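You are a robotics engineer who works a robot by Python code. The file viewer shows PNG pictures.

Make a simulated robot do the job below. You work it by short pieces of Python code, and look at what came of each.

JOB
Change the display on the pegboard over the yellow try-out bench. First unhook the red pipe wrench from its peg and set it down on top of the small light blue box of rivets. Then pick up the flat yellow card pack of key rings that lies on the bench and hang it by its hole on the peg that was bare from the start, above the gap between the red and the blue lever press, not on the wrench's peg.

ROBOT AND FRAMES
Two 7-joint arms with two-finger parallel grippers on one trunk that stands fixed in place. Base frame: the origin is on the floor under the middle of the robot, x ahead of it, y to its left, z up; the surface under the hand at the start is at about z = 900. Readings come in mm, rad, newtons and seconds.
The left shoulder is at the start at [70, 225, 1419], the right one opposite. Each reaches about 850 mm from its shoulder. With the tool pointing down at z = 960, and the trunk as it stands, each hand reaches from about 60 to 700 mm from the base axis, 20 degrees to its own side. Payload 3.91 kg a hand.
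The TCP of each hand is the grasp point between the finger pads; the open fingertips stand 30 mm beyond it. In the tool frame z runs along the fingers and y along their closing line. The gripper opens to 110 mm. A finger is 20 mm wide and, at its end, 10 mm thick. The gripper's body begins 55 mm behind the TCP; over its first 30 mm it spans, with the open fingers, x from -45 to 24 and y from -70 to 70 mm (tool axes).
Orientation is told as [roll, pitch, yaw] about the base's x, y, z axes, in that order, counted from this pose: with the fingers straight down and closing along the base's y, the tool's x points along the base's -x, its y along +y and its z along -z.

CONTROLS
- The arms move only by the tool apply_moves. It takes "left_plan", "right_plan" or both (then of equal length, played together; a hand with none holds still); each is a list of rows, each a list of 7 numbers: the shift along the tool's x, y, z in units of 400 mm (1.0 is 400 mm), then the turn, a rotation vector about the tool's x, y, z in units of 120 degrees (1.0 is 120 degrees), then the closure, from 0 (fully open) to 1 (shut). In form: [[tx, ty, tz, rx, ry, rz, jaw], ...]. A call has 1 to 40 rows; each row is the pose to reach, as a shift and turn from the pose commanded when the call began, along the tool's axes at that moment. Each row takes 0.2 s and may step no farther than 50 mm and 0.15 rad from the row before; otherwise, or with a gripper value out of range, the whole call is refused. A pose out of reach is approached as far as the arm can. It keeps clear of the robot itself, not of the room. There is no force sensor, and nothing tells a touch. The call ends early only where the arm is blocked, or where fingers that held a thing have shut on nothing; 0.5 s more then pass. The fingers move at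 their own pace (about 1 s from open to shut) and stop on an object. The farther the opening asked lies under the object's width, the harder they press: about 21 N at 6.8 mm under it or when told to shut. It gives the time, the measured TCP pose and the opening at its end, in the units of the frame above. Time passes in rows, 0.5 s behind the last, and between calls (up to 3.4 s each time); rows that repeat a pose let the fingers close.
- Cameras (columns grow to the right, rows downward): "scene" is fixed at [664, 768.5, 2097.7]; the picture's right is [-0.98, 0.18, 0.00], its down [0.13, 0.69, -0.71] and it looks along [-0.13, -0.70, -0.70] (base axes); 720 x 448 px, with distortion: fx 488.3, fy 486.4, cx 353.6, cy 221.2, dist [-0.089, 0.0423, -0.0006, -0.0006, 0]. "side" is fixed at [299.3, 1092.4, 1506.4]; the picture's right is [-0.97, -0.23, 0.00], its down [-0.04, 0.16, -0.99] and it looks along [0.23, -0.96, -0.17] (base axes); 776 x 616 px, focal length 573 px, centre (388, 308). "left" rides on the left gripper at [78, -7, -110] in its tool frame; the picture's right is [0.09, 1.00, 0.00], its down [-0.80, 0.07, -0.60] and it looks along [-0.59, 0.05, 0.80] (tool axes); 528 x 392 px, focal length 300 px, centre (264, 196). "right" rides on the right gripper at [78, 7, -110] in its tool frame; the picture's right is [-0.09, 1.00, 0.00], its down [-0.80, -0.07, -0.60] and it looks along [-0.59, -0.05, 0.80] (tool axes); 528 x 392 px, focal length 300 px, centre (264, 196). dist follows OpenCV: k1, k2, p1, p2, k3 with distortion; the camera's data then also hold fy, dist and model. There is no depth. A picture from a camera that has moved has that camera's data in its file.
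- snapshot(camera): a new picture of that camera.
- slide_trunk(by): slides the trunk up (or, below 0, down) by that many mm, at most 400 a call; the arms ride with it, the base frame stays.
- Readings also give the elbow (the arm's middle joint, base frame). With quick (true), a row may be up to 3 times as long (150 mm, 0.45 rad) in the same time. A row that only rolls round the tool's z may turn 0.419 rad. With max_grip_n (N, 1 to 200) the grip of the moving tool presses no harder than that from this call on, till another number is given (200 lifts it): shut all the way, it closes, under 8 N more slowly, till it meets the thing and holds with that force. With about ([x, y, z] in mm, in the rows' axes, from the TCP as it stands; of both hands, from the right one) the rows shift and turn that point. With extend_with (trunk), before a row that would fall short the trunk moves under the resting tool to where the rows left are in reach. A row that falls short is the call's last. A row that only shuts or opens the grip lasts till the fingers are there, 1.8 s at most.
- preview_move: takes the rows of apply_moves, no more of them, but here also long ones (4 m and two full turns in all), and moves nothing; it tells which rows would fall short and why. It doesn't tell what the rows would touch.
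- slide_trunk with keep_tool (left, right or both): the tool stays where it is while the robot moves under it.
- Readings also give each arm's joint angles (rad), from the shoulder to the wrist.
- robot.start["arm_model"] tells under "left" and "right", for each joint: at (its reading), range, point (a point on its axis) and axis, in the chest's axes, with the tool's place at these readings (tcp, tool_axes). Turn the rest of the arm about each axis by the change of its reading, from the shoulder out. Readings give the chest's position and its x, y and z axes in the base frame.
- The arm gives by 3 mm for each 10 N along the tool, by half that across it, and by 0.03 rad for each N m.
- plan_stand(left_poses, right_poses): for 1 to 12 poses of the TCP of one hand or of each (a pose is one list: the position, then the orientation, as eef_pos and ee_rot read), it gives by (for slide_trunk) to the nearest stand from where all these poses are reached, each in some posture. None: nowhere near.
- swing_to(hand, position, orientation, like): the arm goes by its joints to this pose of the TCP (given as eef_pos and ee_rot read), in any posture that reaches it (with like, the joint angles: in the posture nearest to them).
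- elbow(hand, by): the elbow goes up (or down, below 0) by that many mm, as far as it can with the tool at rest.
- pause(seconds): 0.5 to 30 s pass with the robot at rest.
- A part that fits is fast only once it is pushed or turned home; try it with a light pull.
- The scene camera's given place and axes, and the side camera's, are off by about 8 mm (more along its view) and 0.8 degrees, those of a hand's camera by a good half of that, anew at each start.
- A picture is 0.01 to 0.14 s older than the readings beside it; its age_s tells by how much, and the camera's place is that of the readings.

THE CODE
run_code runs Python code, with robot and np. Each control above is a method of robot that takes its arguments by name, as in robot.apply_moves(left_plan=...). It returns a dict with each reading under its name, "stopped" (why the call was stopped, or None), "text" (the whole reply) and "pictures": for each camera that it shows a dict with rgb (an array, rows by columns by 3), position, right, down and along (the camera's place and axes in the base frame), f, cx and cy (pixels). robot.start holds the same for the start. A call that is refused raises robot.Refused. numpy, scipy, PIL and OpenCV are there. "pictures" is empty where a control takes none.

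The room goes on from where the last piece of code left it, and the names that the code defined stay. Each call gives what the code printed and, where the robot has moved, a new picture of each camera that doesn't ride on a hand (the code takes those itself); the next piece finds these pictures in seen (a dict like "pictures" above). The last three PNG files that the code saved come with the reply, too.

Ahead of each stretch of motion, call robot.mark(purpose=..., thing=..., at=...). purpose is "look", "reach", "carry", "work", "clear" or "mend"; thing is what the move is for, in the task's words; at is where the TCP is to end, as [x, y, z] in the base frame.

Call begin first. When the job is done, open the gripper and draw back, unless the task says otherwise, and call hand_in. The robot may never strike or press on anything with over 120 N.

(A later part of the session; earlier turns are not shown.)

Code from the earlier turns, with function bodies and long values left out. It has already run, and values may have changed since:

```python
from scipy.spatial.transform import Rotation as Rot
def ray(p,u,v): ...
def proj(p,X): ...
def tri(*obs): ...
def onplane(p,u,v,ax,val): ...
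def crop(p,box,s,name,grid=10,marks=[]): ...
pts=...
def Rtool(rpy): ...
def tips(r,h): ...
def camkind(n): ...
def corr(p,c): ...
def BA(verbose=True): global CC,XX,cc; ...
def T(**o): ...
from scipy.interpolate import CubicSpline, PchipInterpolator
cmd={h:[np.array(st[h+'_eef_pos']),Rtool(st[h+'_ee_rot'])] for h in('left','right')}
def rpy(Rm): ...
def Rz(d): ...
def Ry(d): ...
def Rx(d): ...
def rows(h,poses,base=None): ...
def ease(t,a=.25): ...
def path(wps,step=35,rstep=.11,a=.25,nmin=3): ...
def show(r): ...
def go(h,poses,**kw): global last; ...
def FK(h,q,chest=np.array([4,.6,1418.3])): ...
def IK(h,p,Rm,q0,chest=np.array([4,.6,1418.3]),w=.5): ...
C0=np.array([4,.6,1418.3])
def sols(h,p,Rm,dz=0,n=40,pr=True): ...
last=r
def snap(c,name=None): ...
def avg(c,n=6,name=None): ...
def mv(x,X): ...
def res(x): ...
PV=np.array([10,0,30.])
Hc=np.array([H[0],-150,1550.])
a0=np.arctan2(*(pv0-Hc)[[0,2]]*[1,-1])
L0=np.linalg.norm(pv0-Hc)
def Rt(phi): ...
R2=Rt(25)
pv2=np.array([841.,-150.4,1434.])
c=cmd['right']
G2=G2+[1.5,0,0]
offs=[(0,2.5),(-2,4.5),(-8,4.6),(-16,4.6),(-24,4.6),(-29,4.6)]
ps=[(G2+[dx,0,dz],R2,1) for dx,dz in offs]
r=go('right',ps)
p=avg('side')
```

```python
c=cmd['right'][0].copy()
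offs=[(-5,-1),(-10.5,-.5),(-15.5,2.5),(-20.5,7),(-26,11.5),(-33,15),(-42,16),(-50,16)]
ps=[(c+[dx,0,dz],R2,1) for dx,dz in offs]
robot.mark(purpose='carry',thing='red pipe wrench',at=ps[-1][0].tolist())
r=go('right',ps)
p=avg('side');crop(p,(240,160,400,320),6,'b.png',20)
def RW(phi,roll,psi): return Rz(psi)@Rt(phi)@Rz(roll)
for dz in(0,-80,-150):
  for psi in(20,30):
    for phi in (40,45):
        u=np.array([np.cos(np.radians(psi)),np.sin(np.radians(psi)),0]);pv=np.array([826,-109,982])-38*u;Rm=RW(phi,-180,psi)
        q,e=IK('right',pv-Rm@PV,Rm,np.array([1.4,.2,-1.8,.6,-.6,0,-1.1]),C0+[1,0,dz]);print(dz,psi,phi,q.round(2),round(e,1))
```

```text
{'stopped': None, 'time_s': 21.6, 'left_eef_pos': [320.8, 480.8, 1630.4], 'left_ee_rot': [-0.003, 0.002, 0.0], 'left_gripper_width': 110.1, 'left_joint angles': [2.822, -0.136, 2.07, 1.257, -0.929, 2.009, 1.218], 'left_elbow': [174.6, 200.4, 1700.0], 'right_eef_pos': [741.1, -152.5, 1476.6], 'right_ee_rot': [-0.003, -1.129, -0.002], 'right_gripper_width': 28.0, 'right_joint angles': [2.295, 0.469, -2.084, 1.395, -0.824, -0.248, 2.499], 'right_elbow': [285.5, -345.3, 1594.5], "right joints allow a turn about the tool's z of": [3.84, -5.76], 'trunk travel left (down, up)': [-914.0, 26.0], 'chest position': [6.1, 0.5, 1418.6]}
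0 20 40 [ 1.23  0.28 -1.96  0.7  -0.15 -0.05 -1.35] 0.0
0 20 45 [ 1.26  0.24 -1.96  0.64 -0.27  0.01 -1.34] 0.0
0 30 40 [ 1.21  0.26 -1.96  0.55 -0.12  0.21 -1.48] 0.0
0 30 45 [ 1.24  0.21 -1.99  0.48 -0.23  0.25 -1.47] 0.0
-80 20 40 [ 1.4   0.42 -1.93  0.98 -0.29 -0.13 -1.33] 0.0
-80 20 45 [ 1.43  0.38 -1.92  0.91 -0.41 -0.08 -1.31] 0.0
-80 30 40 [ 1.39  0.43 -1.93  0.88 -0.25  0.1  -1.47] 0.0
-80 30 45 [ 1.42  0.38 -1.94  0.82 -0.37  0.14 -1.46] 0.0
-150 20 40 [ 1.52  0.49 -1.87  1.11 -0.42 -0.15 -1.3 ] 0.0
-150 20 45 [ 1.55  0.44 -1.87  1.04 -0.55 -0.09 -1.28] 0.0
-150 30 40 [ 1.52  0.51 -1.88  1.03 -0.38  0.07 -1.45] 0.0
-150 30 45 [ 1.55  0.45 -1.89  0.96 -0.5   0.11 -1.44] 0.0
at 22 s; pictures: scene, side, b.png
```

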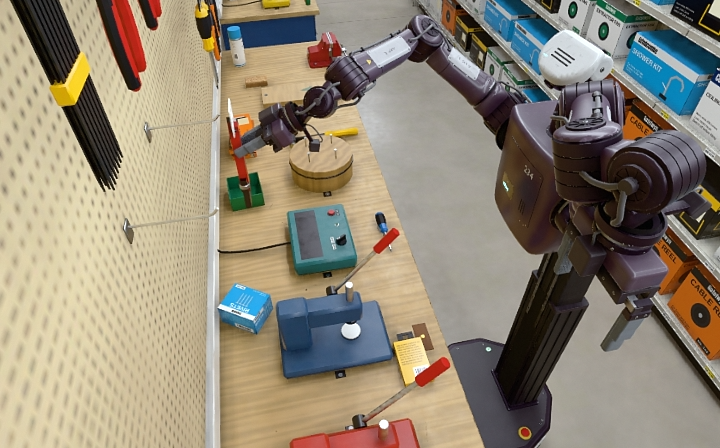

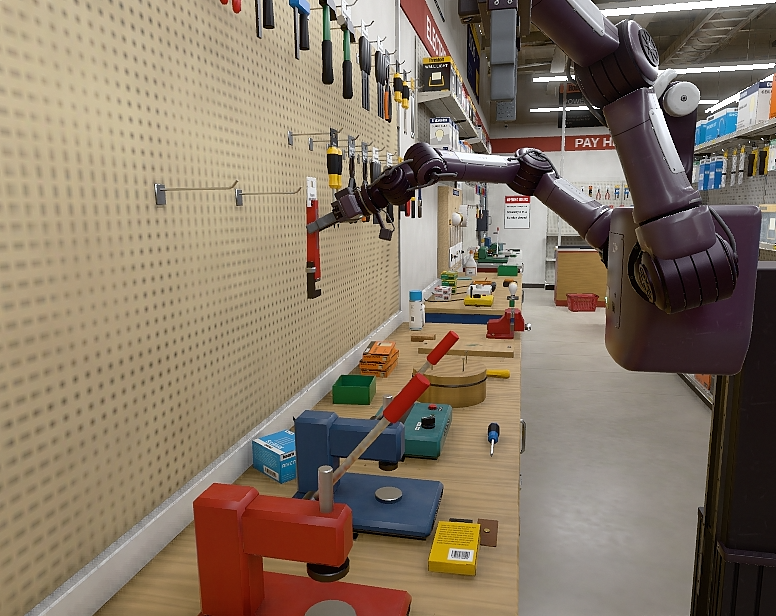

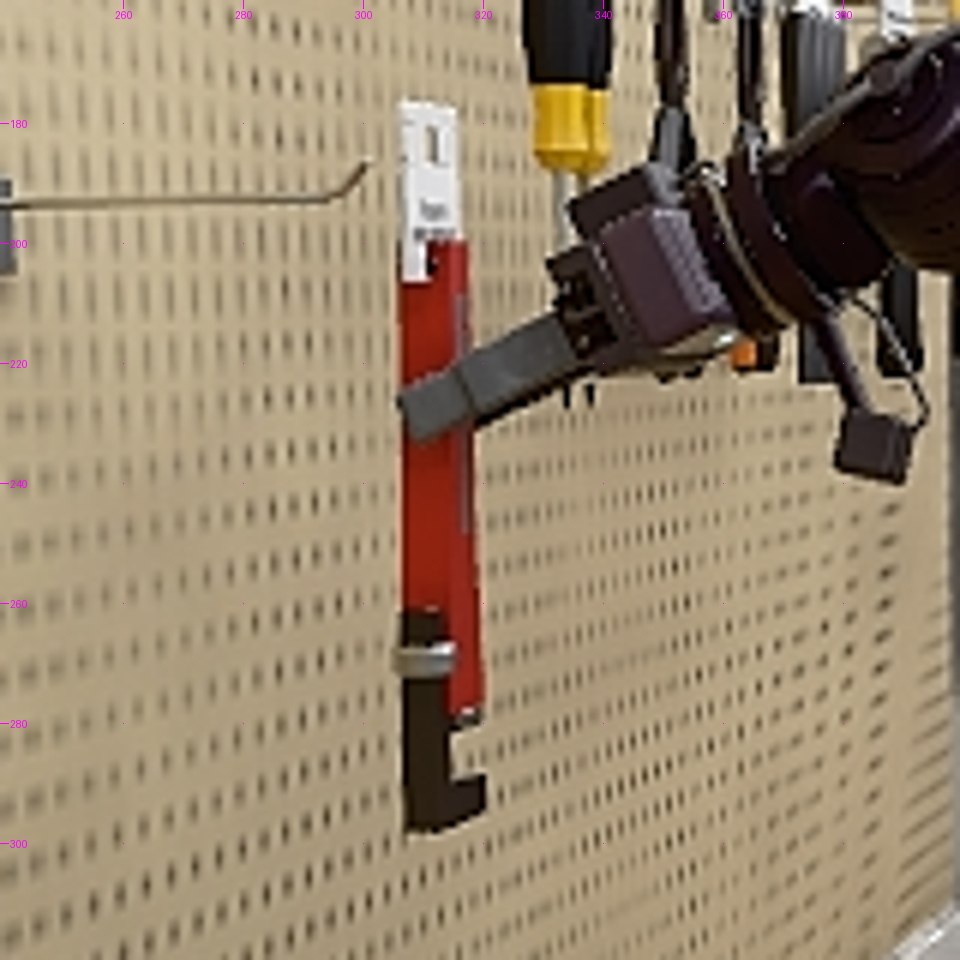

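```python
pv0=cmd['right'][0]+R2@PV
fp=PchipInterpolator([0,.3,.65,1],[pv0,[745,-152,1360],[745,-150,1215],[778,-134,1075]])
fphi=PchipInterpolator([0,.35,1],[25,40,40]);fpsi=PchipInterpolator([0,.4,1],[0,2,28])
n=34
ps=[]
for t in ease(np.arange(1,n+1)/n,.2):
    Rm=RW(float(fphi(t)),-180*t,float(fpsi(t)));ps.append((fp(t)-Rm@PV,Rm,1))
print(max(Rot.from_matrix(ps[i][1].T@ps[i+1][1]).magnitude() for i in range(n-1)))
pr=robot.preview_move(right_plan=rows('right',ps))['text'];print(pr)
if pr.startswith('every'):
    robot.mark(purpose='carry',thing='red pipe wrench',at=ps[-1][0].tolist())
    r=go('right',ps)
    p=snap('right','R9');crop(p,(0,0,528,392),2,'a.png',50,marks=[proj(p,XX[k]) for k in('E1','E2','E3','E4')])
    p=avg('side',name='D9');crop(p,(230,320,430,500),5,'b.png',20)
    p=avg('scene',name='S9');crop(p,(200,190,360,340),6,'c.png',20)
```

```text
0.1425383018775735
every row is in reach
{'stopped': None, 'time_s': 29.4, 'left_eef_pos': [320.9, 480.7, 1630.4], 'left_ee_rot': [-0.001, 0.002, 0.0], 'left_gripper_width': 110.1, 'left_joint angles': [2.824, -0.136, 2.068, 1.258, -0.929, 2.009, 1.218], 'left_elbow': [174.3, 200.7, 1699.2], 'right_eef_pos': [752.2, -146.8, 1087.3], 'right_ee_rot': [0.006, 0.867, -2.652], 'right_gripper_width': 28.0, 'right_joint angles': [1.559, 0.478, -2.182, 1.089, -0.161, 0.012, -1.246], 'right_elbow': [342.5, -348.5, 1404.2], "right joints allow a turn about the tool's z of": [6.283, -2.094], 'trunk travel left (down, up)': [-914.0, 26.0], 'chest position': [6.9, 0.5, 1418.6]}
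at 29 s; pictures: scene, side, a.png, b.png, c.png
```

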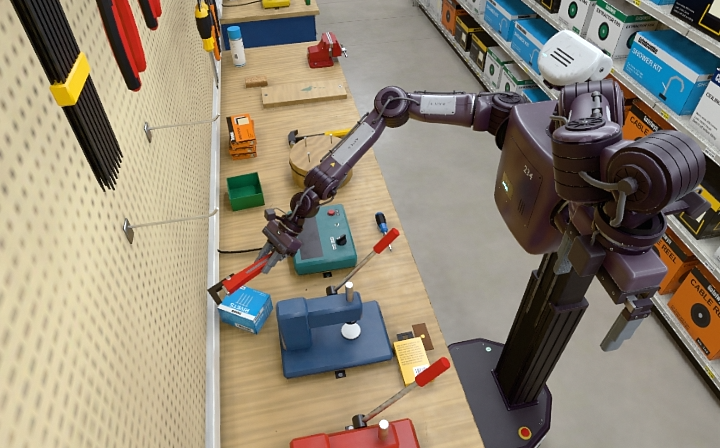

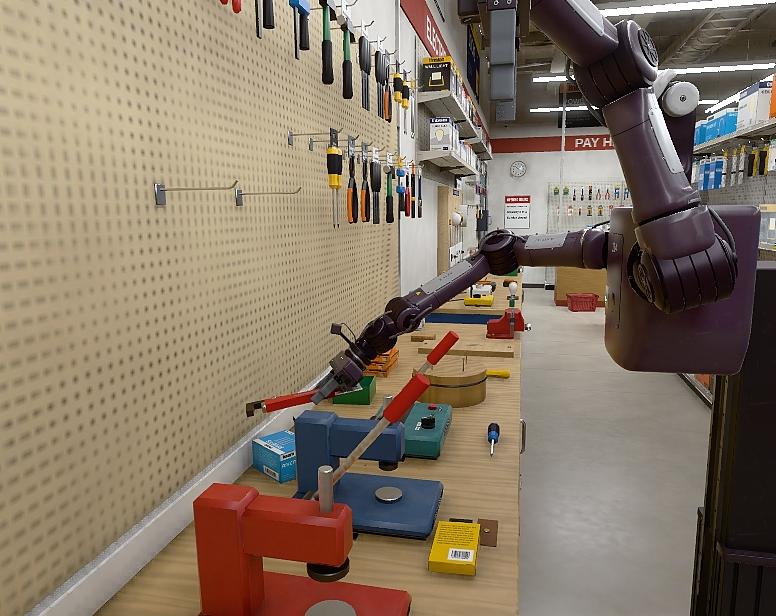

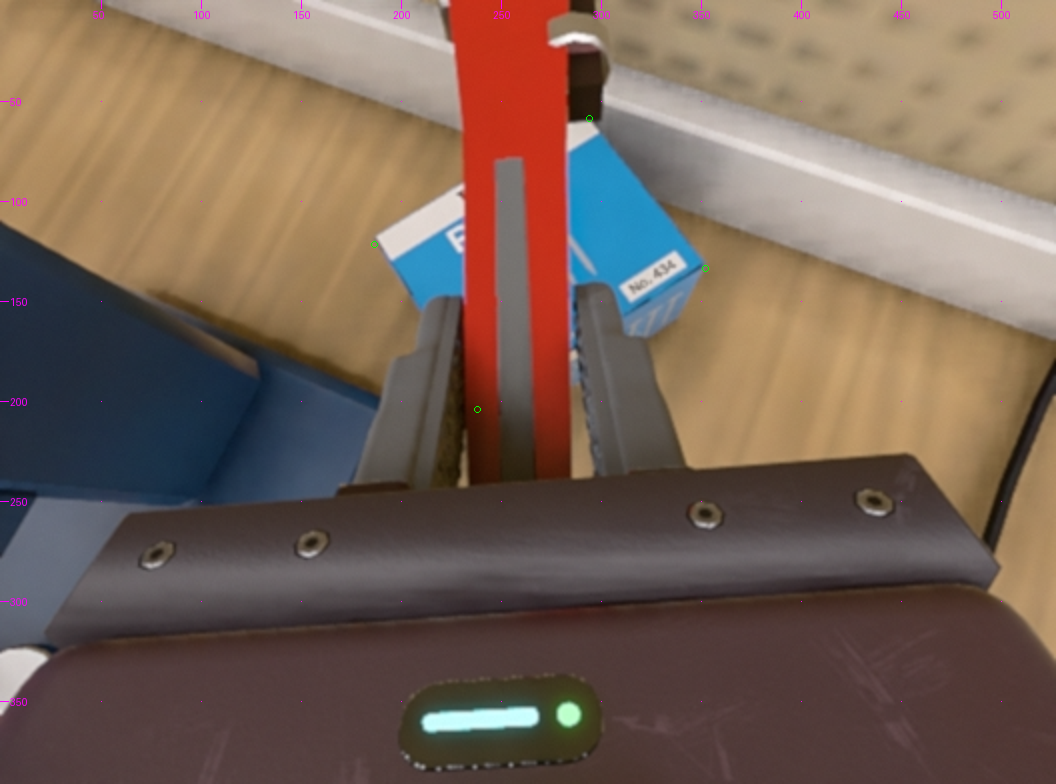

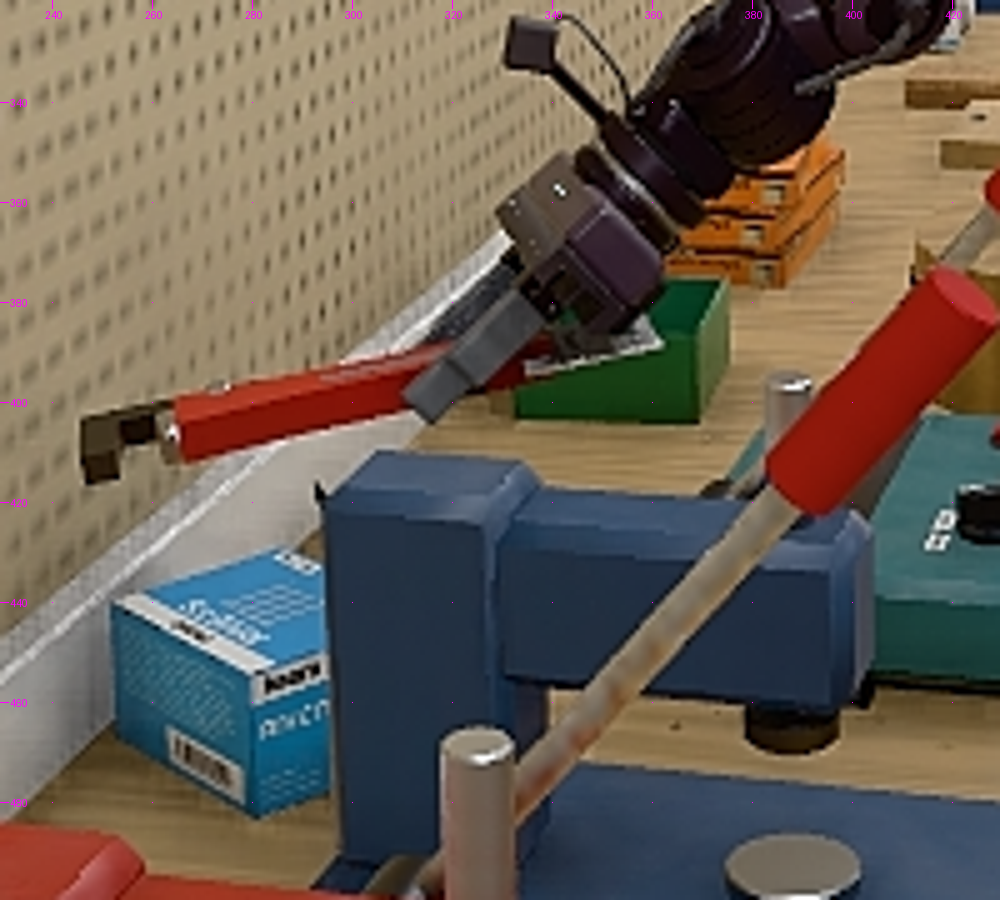

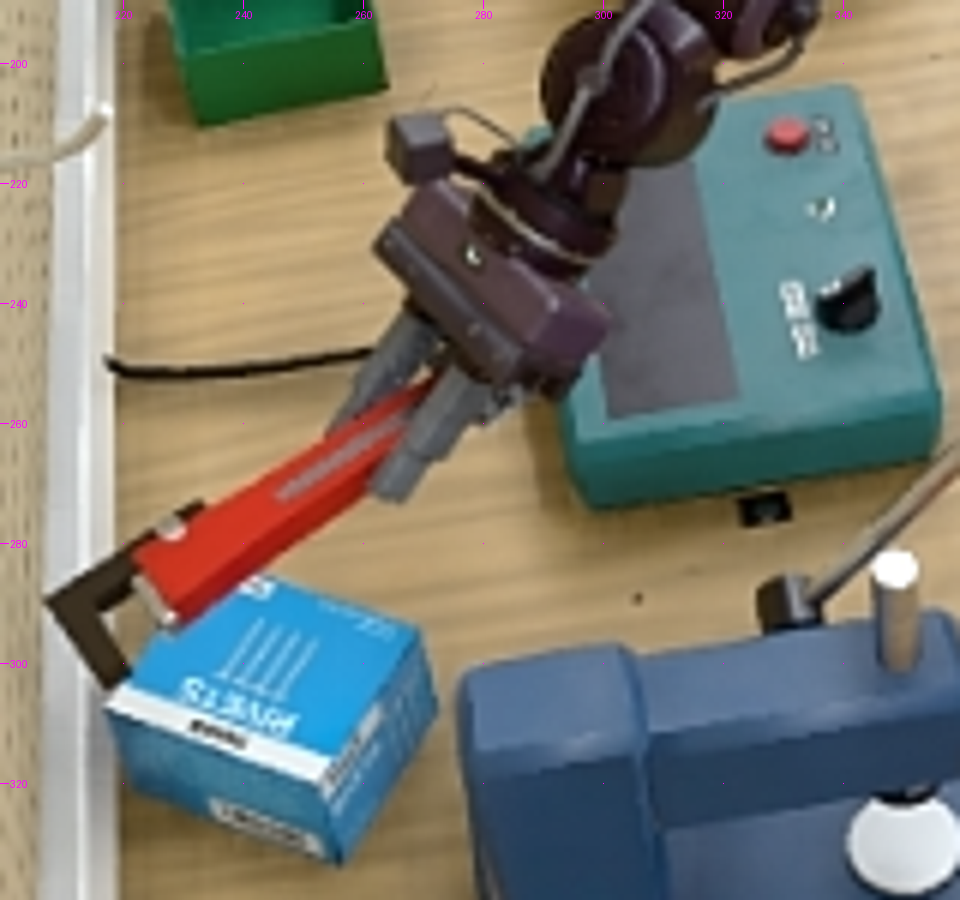

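```python
pts['E1']['R9']=(351,133);pts['E3']['R9']=(187.3,118.7)
pts['w9a']={'D9':(264.3,398.8),'S9':(221.5,281.5)}  # handle end top, shank side
pts['w9b']={'D9':(265.5,405),'S9':(228.8,291.5)}
pts['w9c']={'D9':(245.7,403),'S9':(206.8,289.7)}
BA(['E1','E2','E3','E4','w9a','w9b','w9c','pA','pB','pC','pD','tip0','bend0','root0'])
Rc=Rtool(last['right_ee_rot']);pvn=np.array(last['right_eef_pos'])+Rc@PV;print('pivot',pvn,'far corner',pvn-20*Rc[:,0])
print('box centre',np.mean([XX[k] for k in('E1','E2','E3','E4')],0))
for k in('w9a','w9b','w9c'): print(k,(Rz(28).T@(XX[k]-pvn)).round(1));pts.pop(k)
p=cc['R9']
for uv in[(400,126.5),(400,82),(400,63)]: print(onplane(p,*uv,2,901),onplane(p,*uv,0,924),onplane(p,*uv,0,943))
```

```text
S [ -0.3   0.4 -12.6] [ 0.26 -0.37  1.05]
D [0.5 1.7 6.4] [0.16 0.35 0.69]
L [-0.1 -1.5 -2.5] [-0.05 -0.05 -0.35]
R [ 1.1 -0.3 -7.3] [-0.05  0.36  0.57]
pA [440.1  79.3 920.3] [1.2 1.8 2.6] {'S': 0.5, 'D': 0.5, 'L0': 0.3, 'R0': 0.2}
pB [362.6  78.5 922.5] [1.1 1.9 2.6] {'S': 0.4, 'D': 0.2, 'L0': 0.1, 'R0': 0.5}
pC [361.9 208.6 924.1] [1.2 2.  2.7] {'D': 0.2, 'L0': 0.6, 'R0': 0.3}
pD [439.6 209.  920.5] [1.2 1.9 2.7] {'D': 0.2, 'L0': 0.4, 'R0': 0.2}
E1 [ 858.2 -180.   972.4] [1.8 1.3 2.6] {'S': 0.3, 'R0': 1.1, 'D': 0.1, 'R9': 0.2}
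E2 [ 913.3 -102.1  970.6] [2.2 2.2 2.8] {'S': 0.4, 'D': 0.1, 'R0': 0.4}
E3 [814.1 -35.1 972. ] [1.4 1.3 2.2] {'S': 0.4, 'D': 0.3, 'R0': 1.1, 'R9': 0.3}
E4 [ 760.4 -113.4  973.5] [2.3 2.2 4.3] {'S': 0.4, 'R0': 0.4}
tip0 [ 785.7  150.7 1560.3] [1.9 2.  1.2] {'S': 0.0, 'D': 0.0}
bend0 [ 800.3  150.8 1547.3] [2.1 2.4 1.3] {'S': 0.6, 'D': 0.8}
root0 [ 938.2  149.2 1547.6] [1.9 1.4 1.2] {'S': 0.4, 'D': 0.5, 'R1': 0.0}
w9a [ 878.6 -106.5 1072.7] [2.2 3.4 2.9] {'D9': 0.1, 'S9': 0.1}
w9b [ 859.   -69.5 1071.3] [2.1 3.4 2.9] {'D9': 0.2, 'S9': 0.2}
w9c [ 920.   -93.  1064.1] [2.3 3.4 2.9] {'D9': 0.0, 'S9': 0.0}
[('S', [0.1, 0.3]), ('S', [-0.0, -0.4]), ('S', [0.3, 0.0]), ('S', [0.5, -0.1]), ('D', [-0.1, -0.1]), ('D', [-0.1, 0.5]), ('D', [-0.8, 0.3]), ('D', [0.4, 0.1])]
pivot [ 778.18010935 -133.16006756 1075.51076078] far corner [ 766.75818385 -139.24641215 1060.26294037]
box centre [ 836.50386722 -107.63405288  972.11446659]
w9a [101.2 -23.6  -2.8]
w9b [101.3  18.3  -4.3]
w9c [144.1 -31.1 -11.4]
[ 923.3 -231.2  901. ] [ 924.  -231.5  899.8] [ 943.  -237.5  868.3]
[ 977.6 -213.3  901. ] [ 924.  -203.9  970.5] [ 943.  -207.2  945.9]
[1002.  -205.3  901. ] [ 924.  -195.   993.2] [ 943.  -197.5  970.7]
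at 29 s; pictures: none, as the robot has not moved
```

```python
Rp=RW(35,-180,38);pvP=np.array([786,-129,982.5]);c=cmd['right']
ps=path([(c[0],c[1],1),(pvP+[0,0,25]-Rp@PV,Rp,1),(pvP-Rp@PV,Rp,1)],step=18,a=.4)
pr=robot.preview_move(right_plan=rows('right',ps))['text'];print(len(ps),pr)
if pr.startswith('every'):
    robot.mark(purpose='carry',thing='red pipe wrench',at=ps[-1][0].tolist())
    r=go('right',ps);print(ps[-1][0])
    p=snap('right','R10');crop(p,(0,0,528,392),2,'a.png',50,marks=[proj(p,XX[k]) for k in('E1','E2','E3','E4')])
    p=avg('side');crop(p,(225,385,375,495),7,'b.png',20)
    p=avg('scene');crop(p,(195,230,325,345),7,'c.png',20)
```

```text
9 every row is in reach
{'stopped': None, 'time_s': 31.7, 'left_eef_pos': [320.3, 483.1, 1630.5], 'left_ee_rot': [-0.001, 0.002, 0.0], 'left_gripper_width': 110.1, 'left_joint angles': [2.822, -0.136, 2.072, 1.257, -0.93, 2.007, 1.218], 'left_elbow': [173.3, 201.3, 1697.2], 'right_eef_pos': [761.7, -149.3, 993.6], 'right_ee_rot': [-0.006, 0.965, -2.482], 'right_gripper_width': 28.0, 'right_joint angles': [1.206, 0.286, -2.149, 0.532, 0.15, 0.342, -1.377], 'right_elbow': [339.5, -295.6, 1305.0], "right joints allow a turn about the tool's z of": [5.76, -1.92], 'trunk travel left (down, up)': [-914.0, 26.0], 'chest position': [6.6, 0.7, 1419.0]}
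[ 762.11513741 -147.66089983  991.51577265]
at 32 s; pictures: scene, side, a.png, b.png, c.png
```

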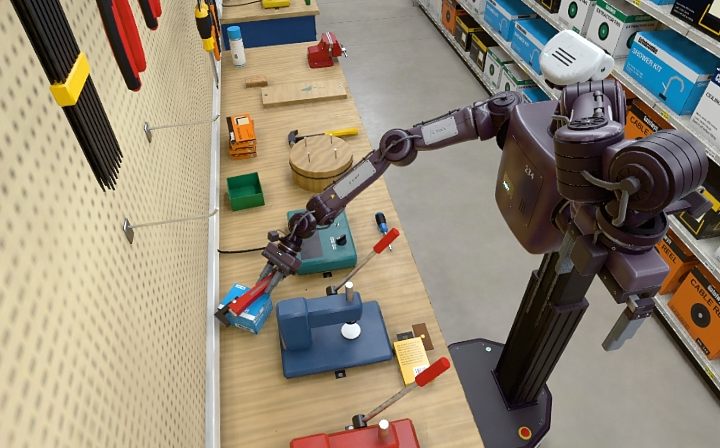

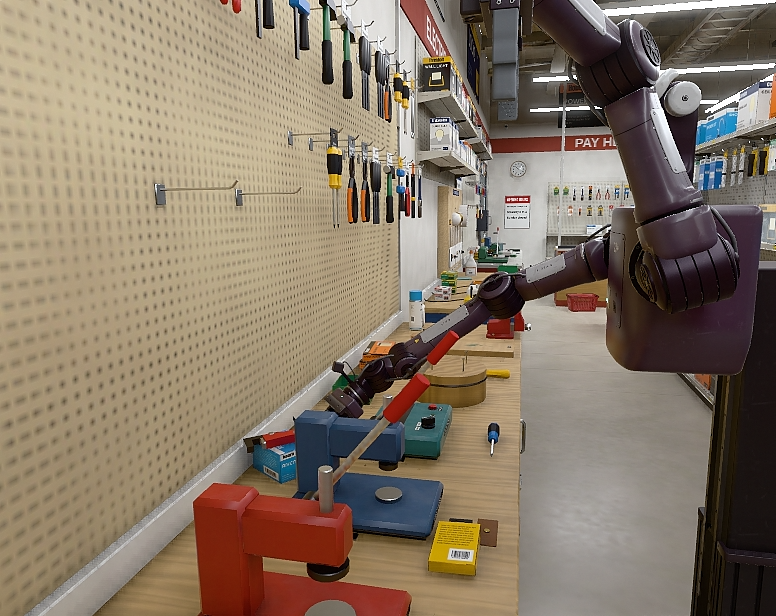

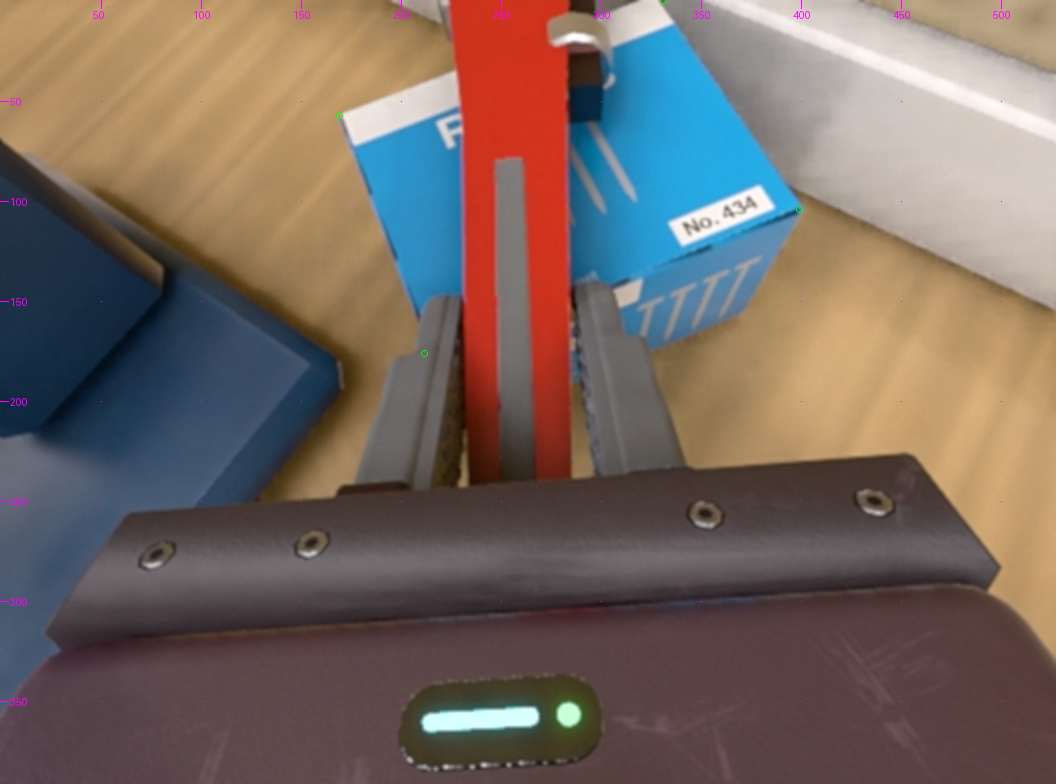

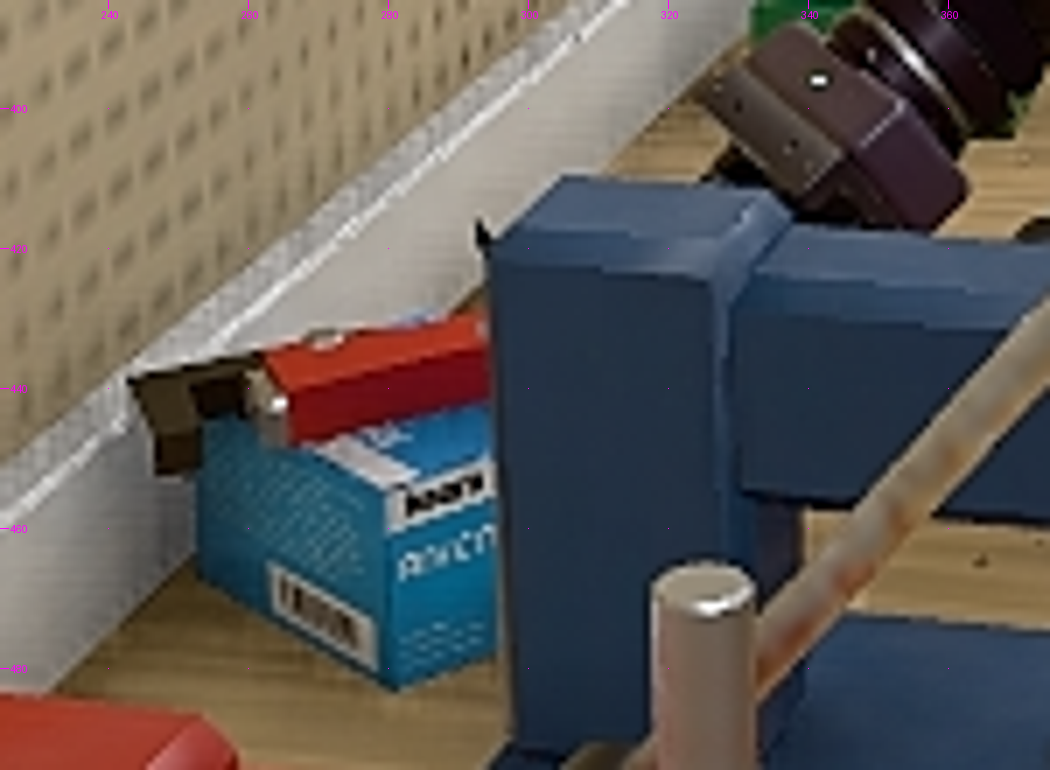

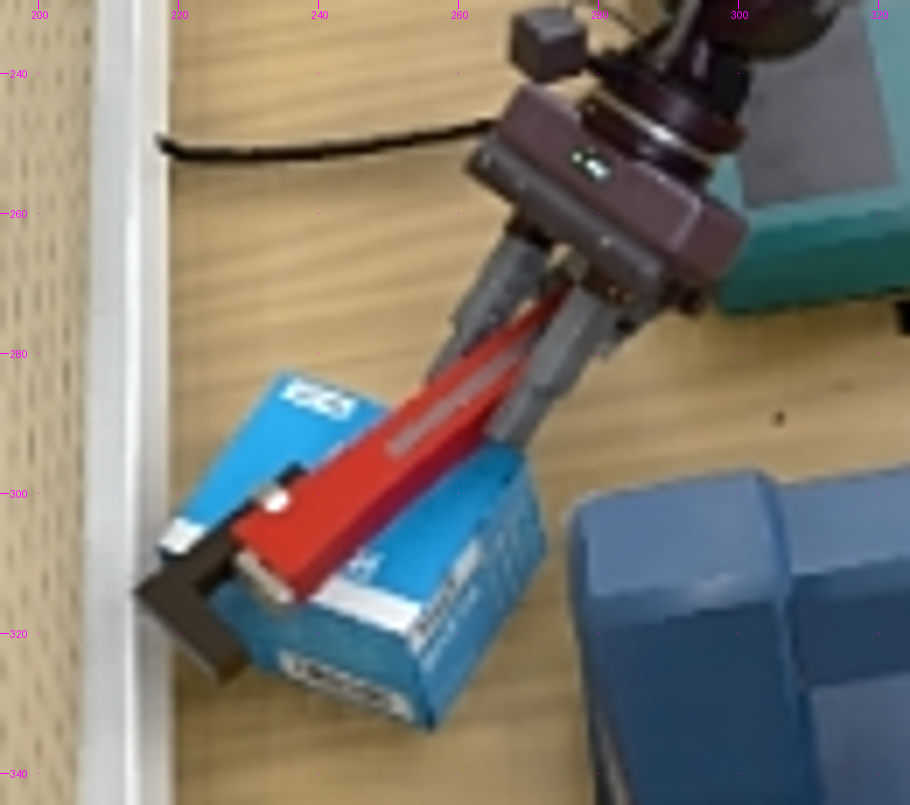

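```python
c=cmd['right'];pz=c[0]+[0,0,-3]
robot.mark(purpose='carry',thing='red pipe wrench',at=pz.tolist())
r=go('right',[(c[0]+[0,0,-2],Rp,1),(pz,Rp,1)])
p=snap('right','R11');crop(p,(150,0,410,240),4,'a.png',20)
robot.mark(purpose='clear',thing='red pipe wrench',at=pz.tolist())
r=go('right',[(pz,Rp,.5)])
p=snap('right','R12');crop(p,(150,0,410,240),4,'b.png',20)
p=avg('scene');crop(p,(195,230,325,345),7,'c.png',20)
```

```text
{'stopped': None, 'time_s': 32.3, 'left_eef_pos': [318.5, 482.0, 1631.9], 'left_ee_rot': [-0.001, 0.002, 0.0], 'left_gripper_width': 110.1, 'left_joint angles': [2.82, -0.134, 2.072, 1.255, -0.93, 2.009, 1.218], 'left_elbow': [173.0, 202.3, 1699.9], 'right_eef_pos': [761.8, -149.4, 993.5], 'right_ee_rot': [-0.009, 0.969, -2.486], 'right_gripper_width': 28.0, 'right_joint angles': [1.197, 0.278, -2.145, 0.511, 0.155, 0.354, -1.375], 'right_elbow': [338.2, -289.3, 1301.0], "right joints allow a turn about the tool's z of": [5.585, -1.92], 'trunk travel left (down, up)': [-914.0, 26.0], 'chest position': [3.8, 0.9, 1419.0]}
{'stopped': None, 'time_s': 33.3, 'left_eef_pos': [319.8, 480.6, 1631.2], 'left_ee_rot': [-0.001, 0.002, 0.0], 'left_gripper_width': 110.1, 'left_joint angles': [2.82, -0.134, 2.072, 1.257, -0.93, 2.009, 1.218], 'left_elbow': [173.0, 202.3, 1699.9], 'right_eef_pos': [766.8, -149.3, 995.1], 'right_ee_rot': [-0.004, 0.974, -2.483], 'right_gripper_width': 54.6, 'right_joint angles': [1.185, 0.258, -2.138, 0.466, 0.157, 0.368, -1.375], 'right_elbow': [338.7, -285.0, 1299.2], "right joints allow a turn about the tool's z of": [5.585, -1.92], 'trunk travel left (down, up)': [-914.0, 26.0], 'chest position': [4.9, -0.2, 1419.0]}
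at 33 s; pictures: scene, side, a.png, b.png, c.png
```

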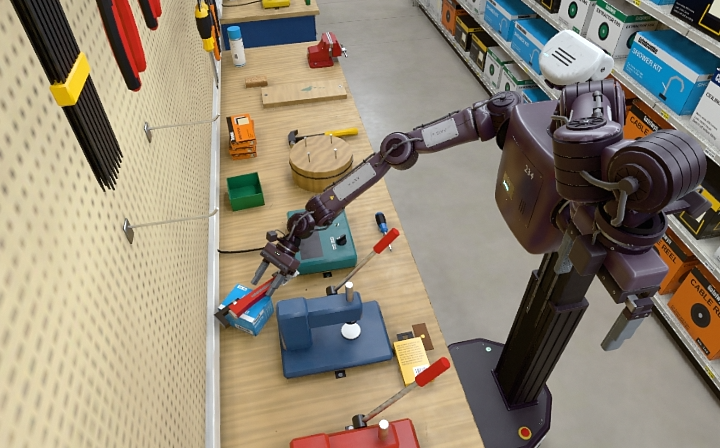

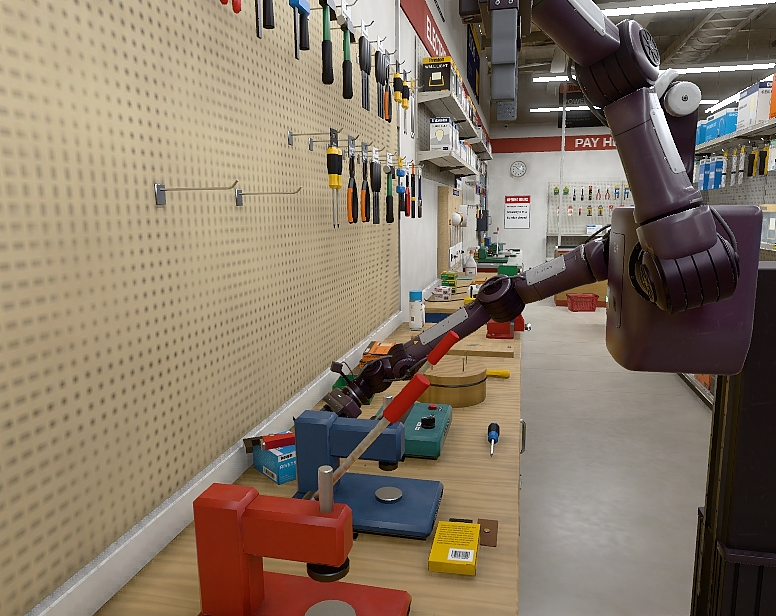

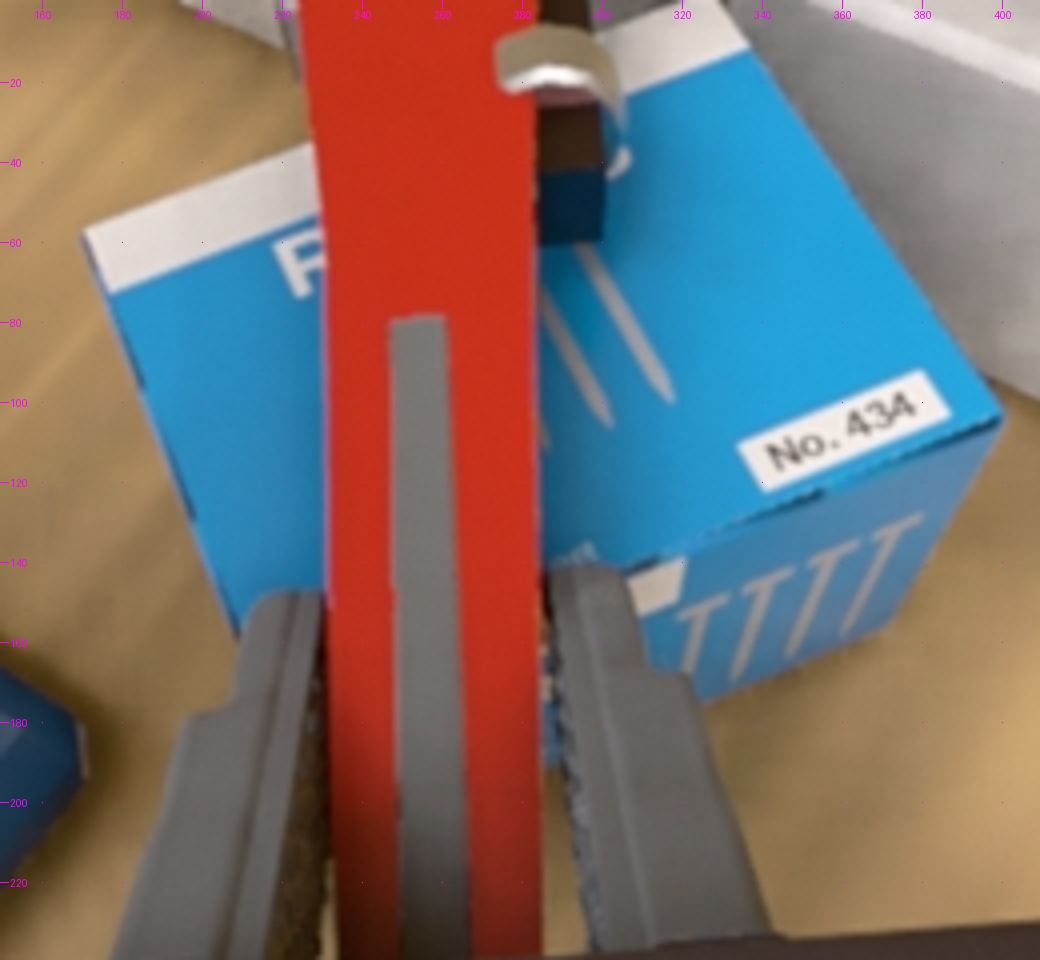

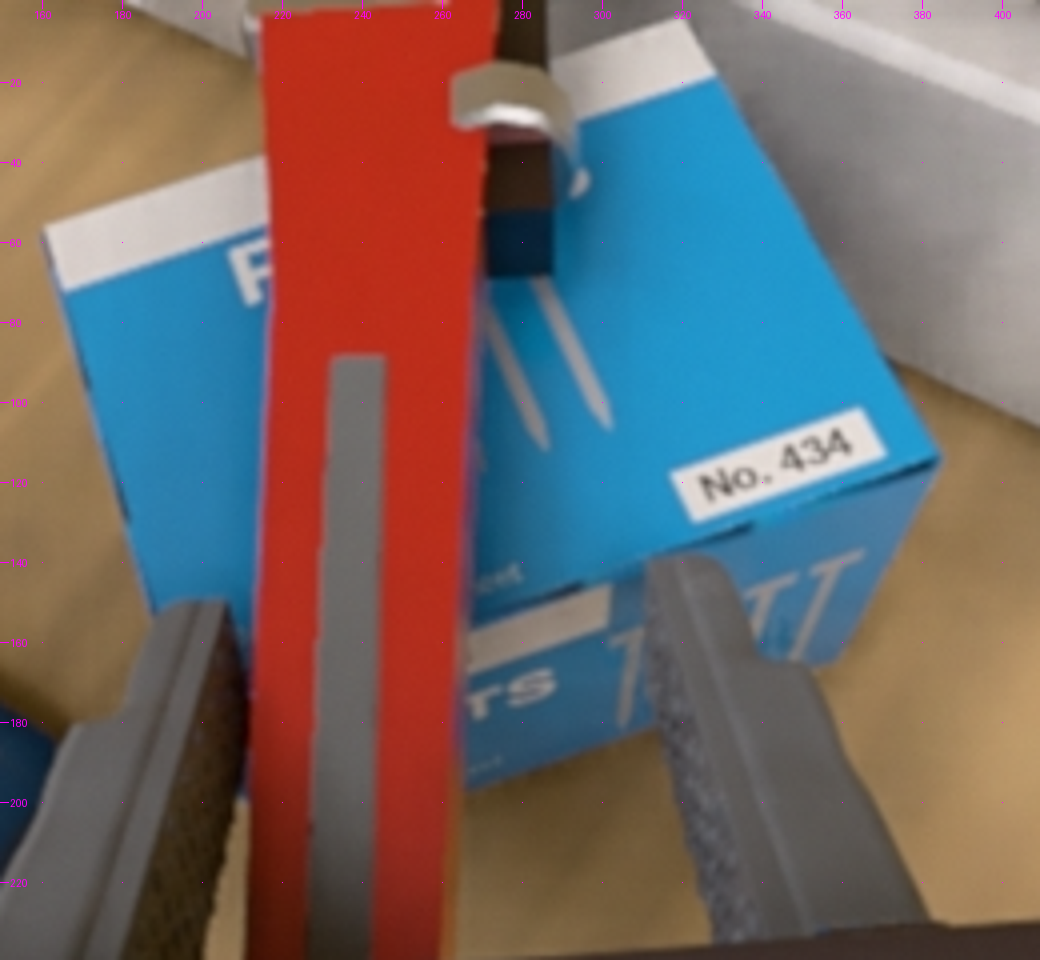

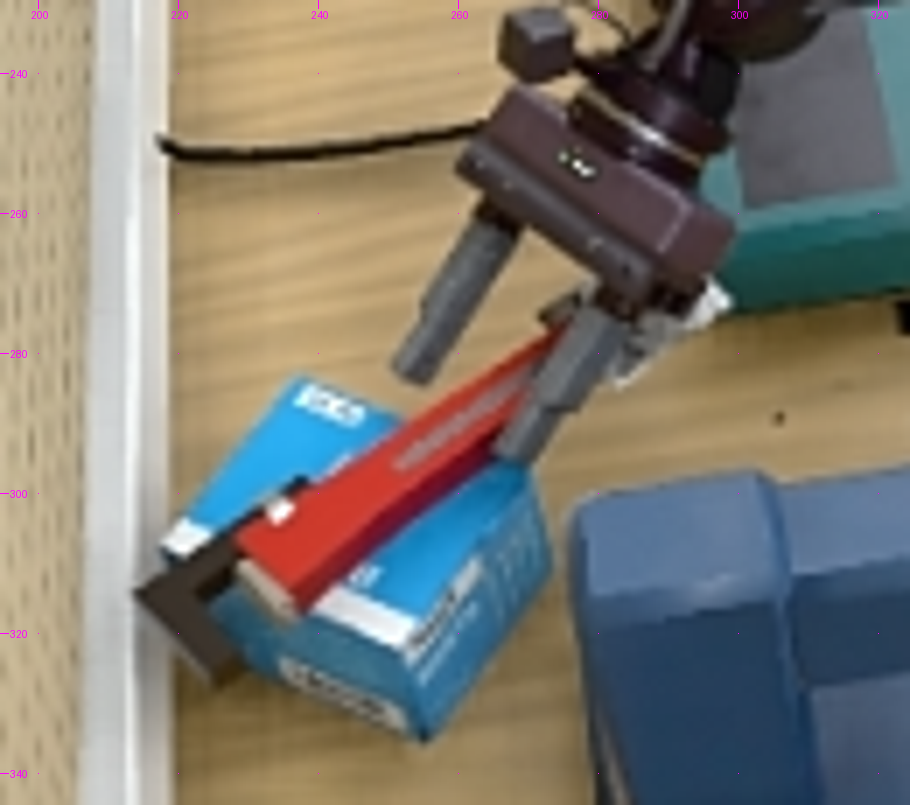

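```python
c=cmd['right']
ps=path([(c[0],Rp,.5),(c[0]+[3,-2,40],Rp,.5),([735,-175,1100],Rp,.3),([620,-270,1200],RW(35,-180,25),0)],step=38,a=.3)
pr=robot.preview_move(right_plan=rows('right',ps))['text'];print(len(ps),pr)
if pr.startswith('every'):
    robot.mark(purpose='clear',thing='red pipe wrench',at=ps[-1][0].tolist())
    r=go('right',ps)
    p=snap('right','R13');crop(p,(0,0,528,392),2,'a.png',50,marks=[proj(p,XX[k]) for k in('E1','E2','E3','E4')])
    p=avg('side');crop(p,(225,385,375,495),7,'b.png',20)
    p=avg('scene');crop(p,(195,230,325,345),7,'c.png',20,marks=[proj(p,XX[k]) for k in('E1','E2','E3','E4')])
```

```text
12 every row is in reach
{'stopped': None, 'time_s': 36.6, 'left_eef_pos': [320.4, 481.1, 1631.9], 'left_ee_rot': [-0.001, 0.002, 0.0], 'left_gripper_width': 110.1, 'left_joint angles': [2.819, -0.134, 2.072, 1.255, -0.93, 2.009, 1.22], 'left_elbow': [173.0, 202.3, 1699.9], 'right_eef_pos': [619.4, -269.1, 1201.7], 'right_ee_rot': [-0.003, 0.96, -2.705], 'right_gripper_width': 109.4, 'right_joint angles': [1.85, 1.23, -2.128, 1.841, -0.309, -0.117, -1.477], 'right_elbow': [185.0, -500.6, 1442.6], "right joints allow a turn about the tool's z of": [4.538, -1.571], 'trunk travel left (down, up)': [-914.0, 26.0], 'chest position': [4.1, -1.2, 1418.6]}
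at 37 s; pictures: scene, side, a.png, b.png, c.png
```

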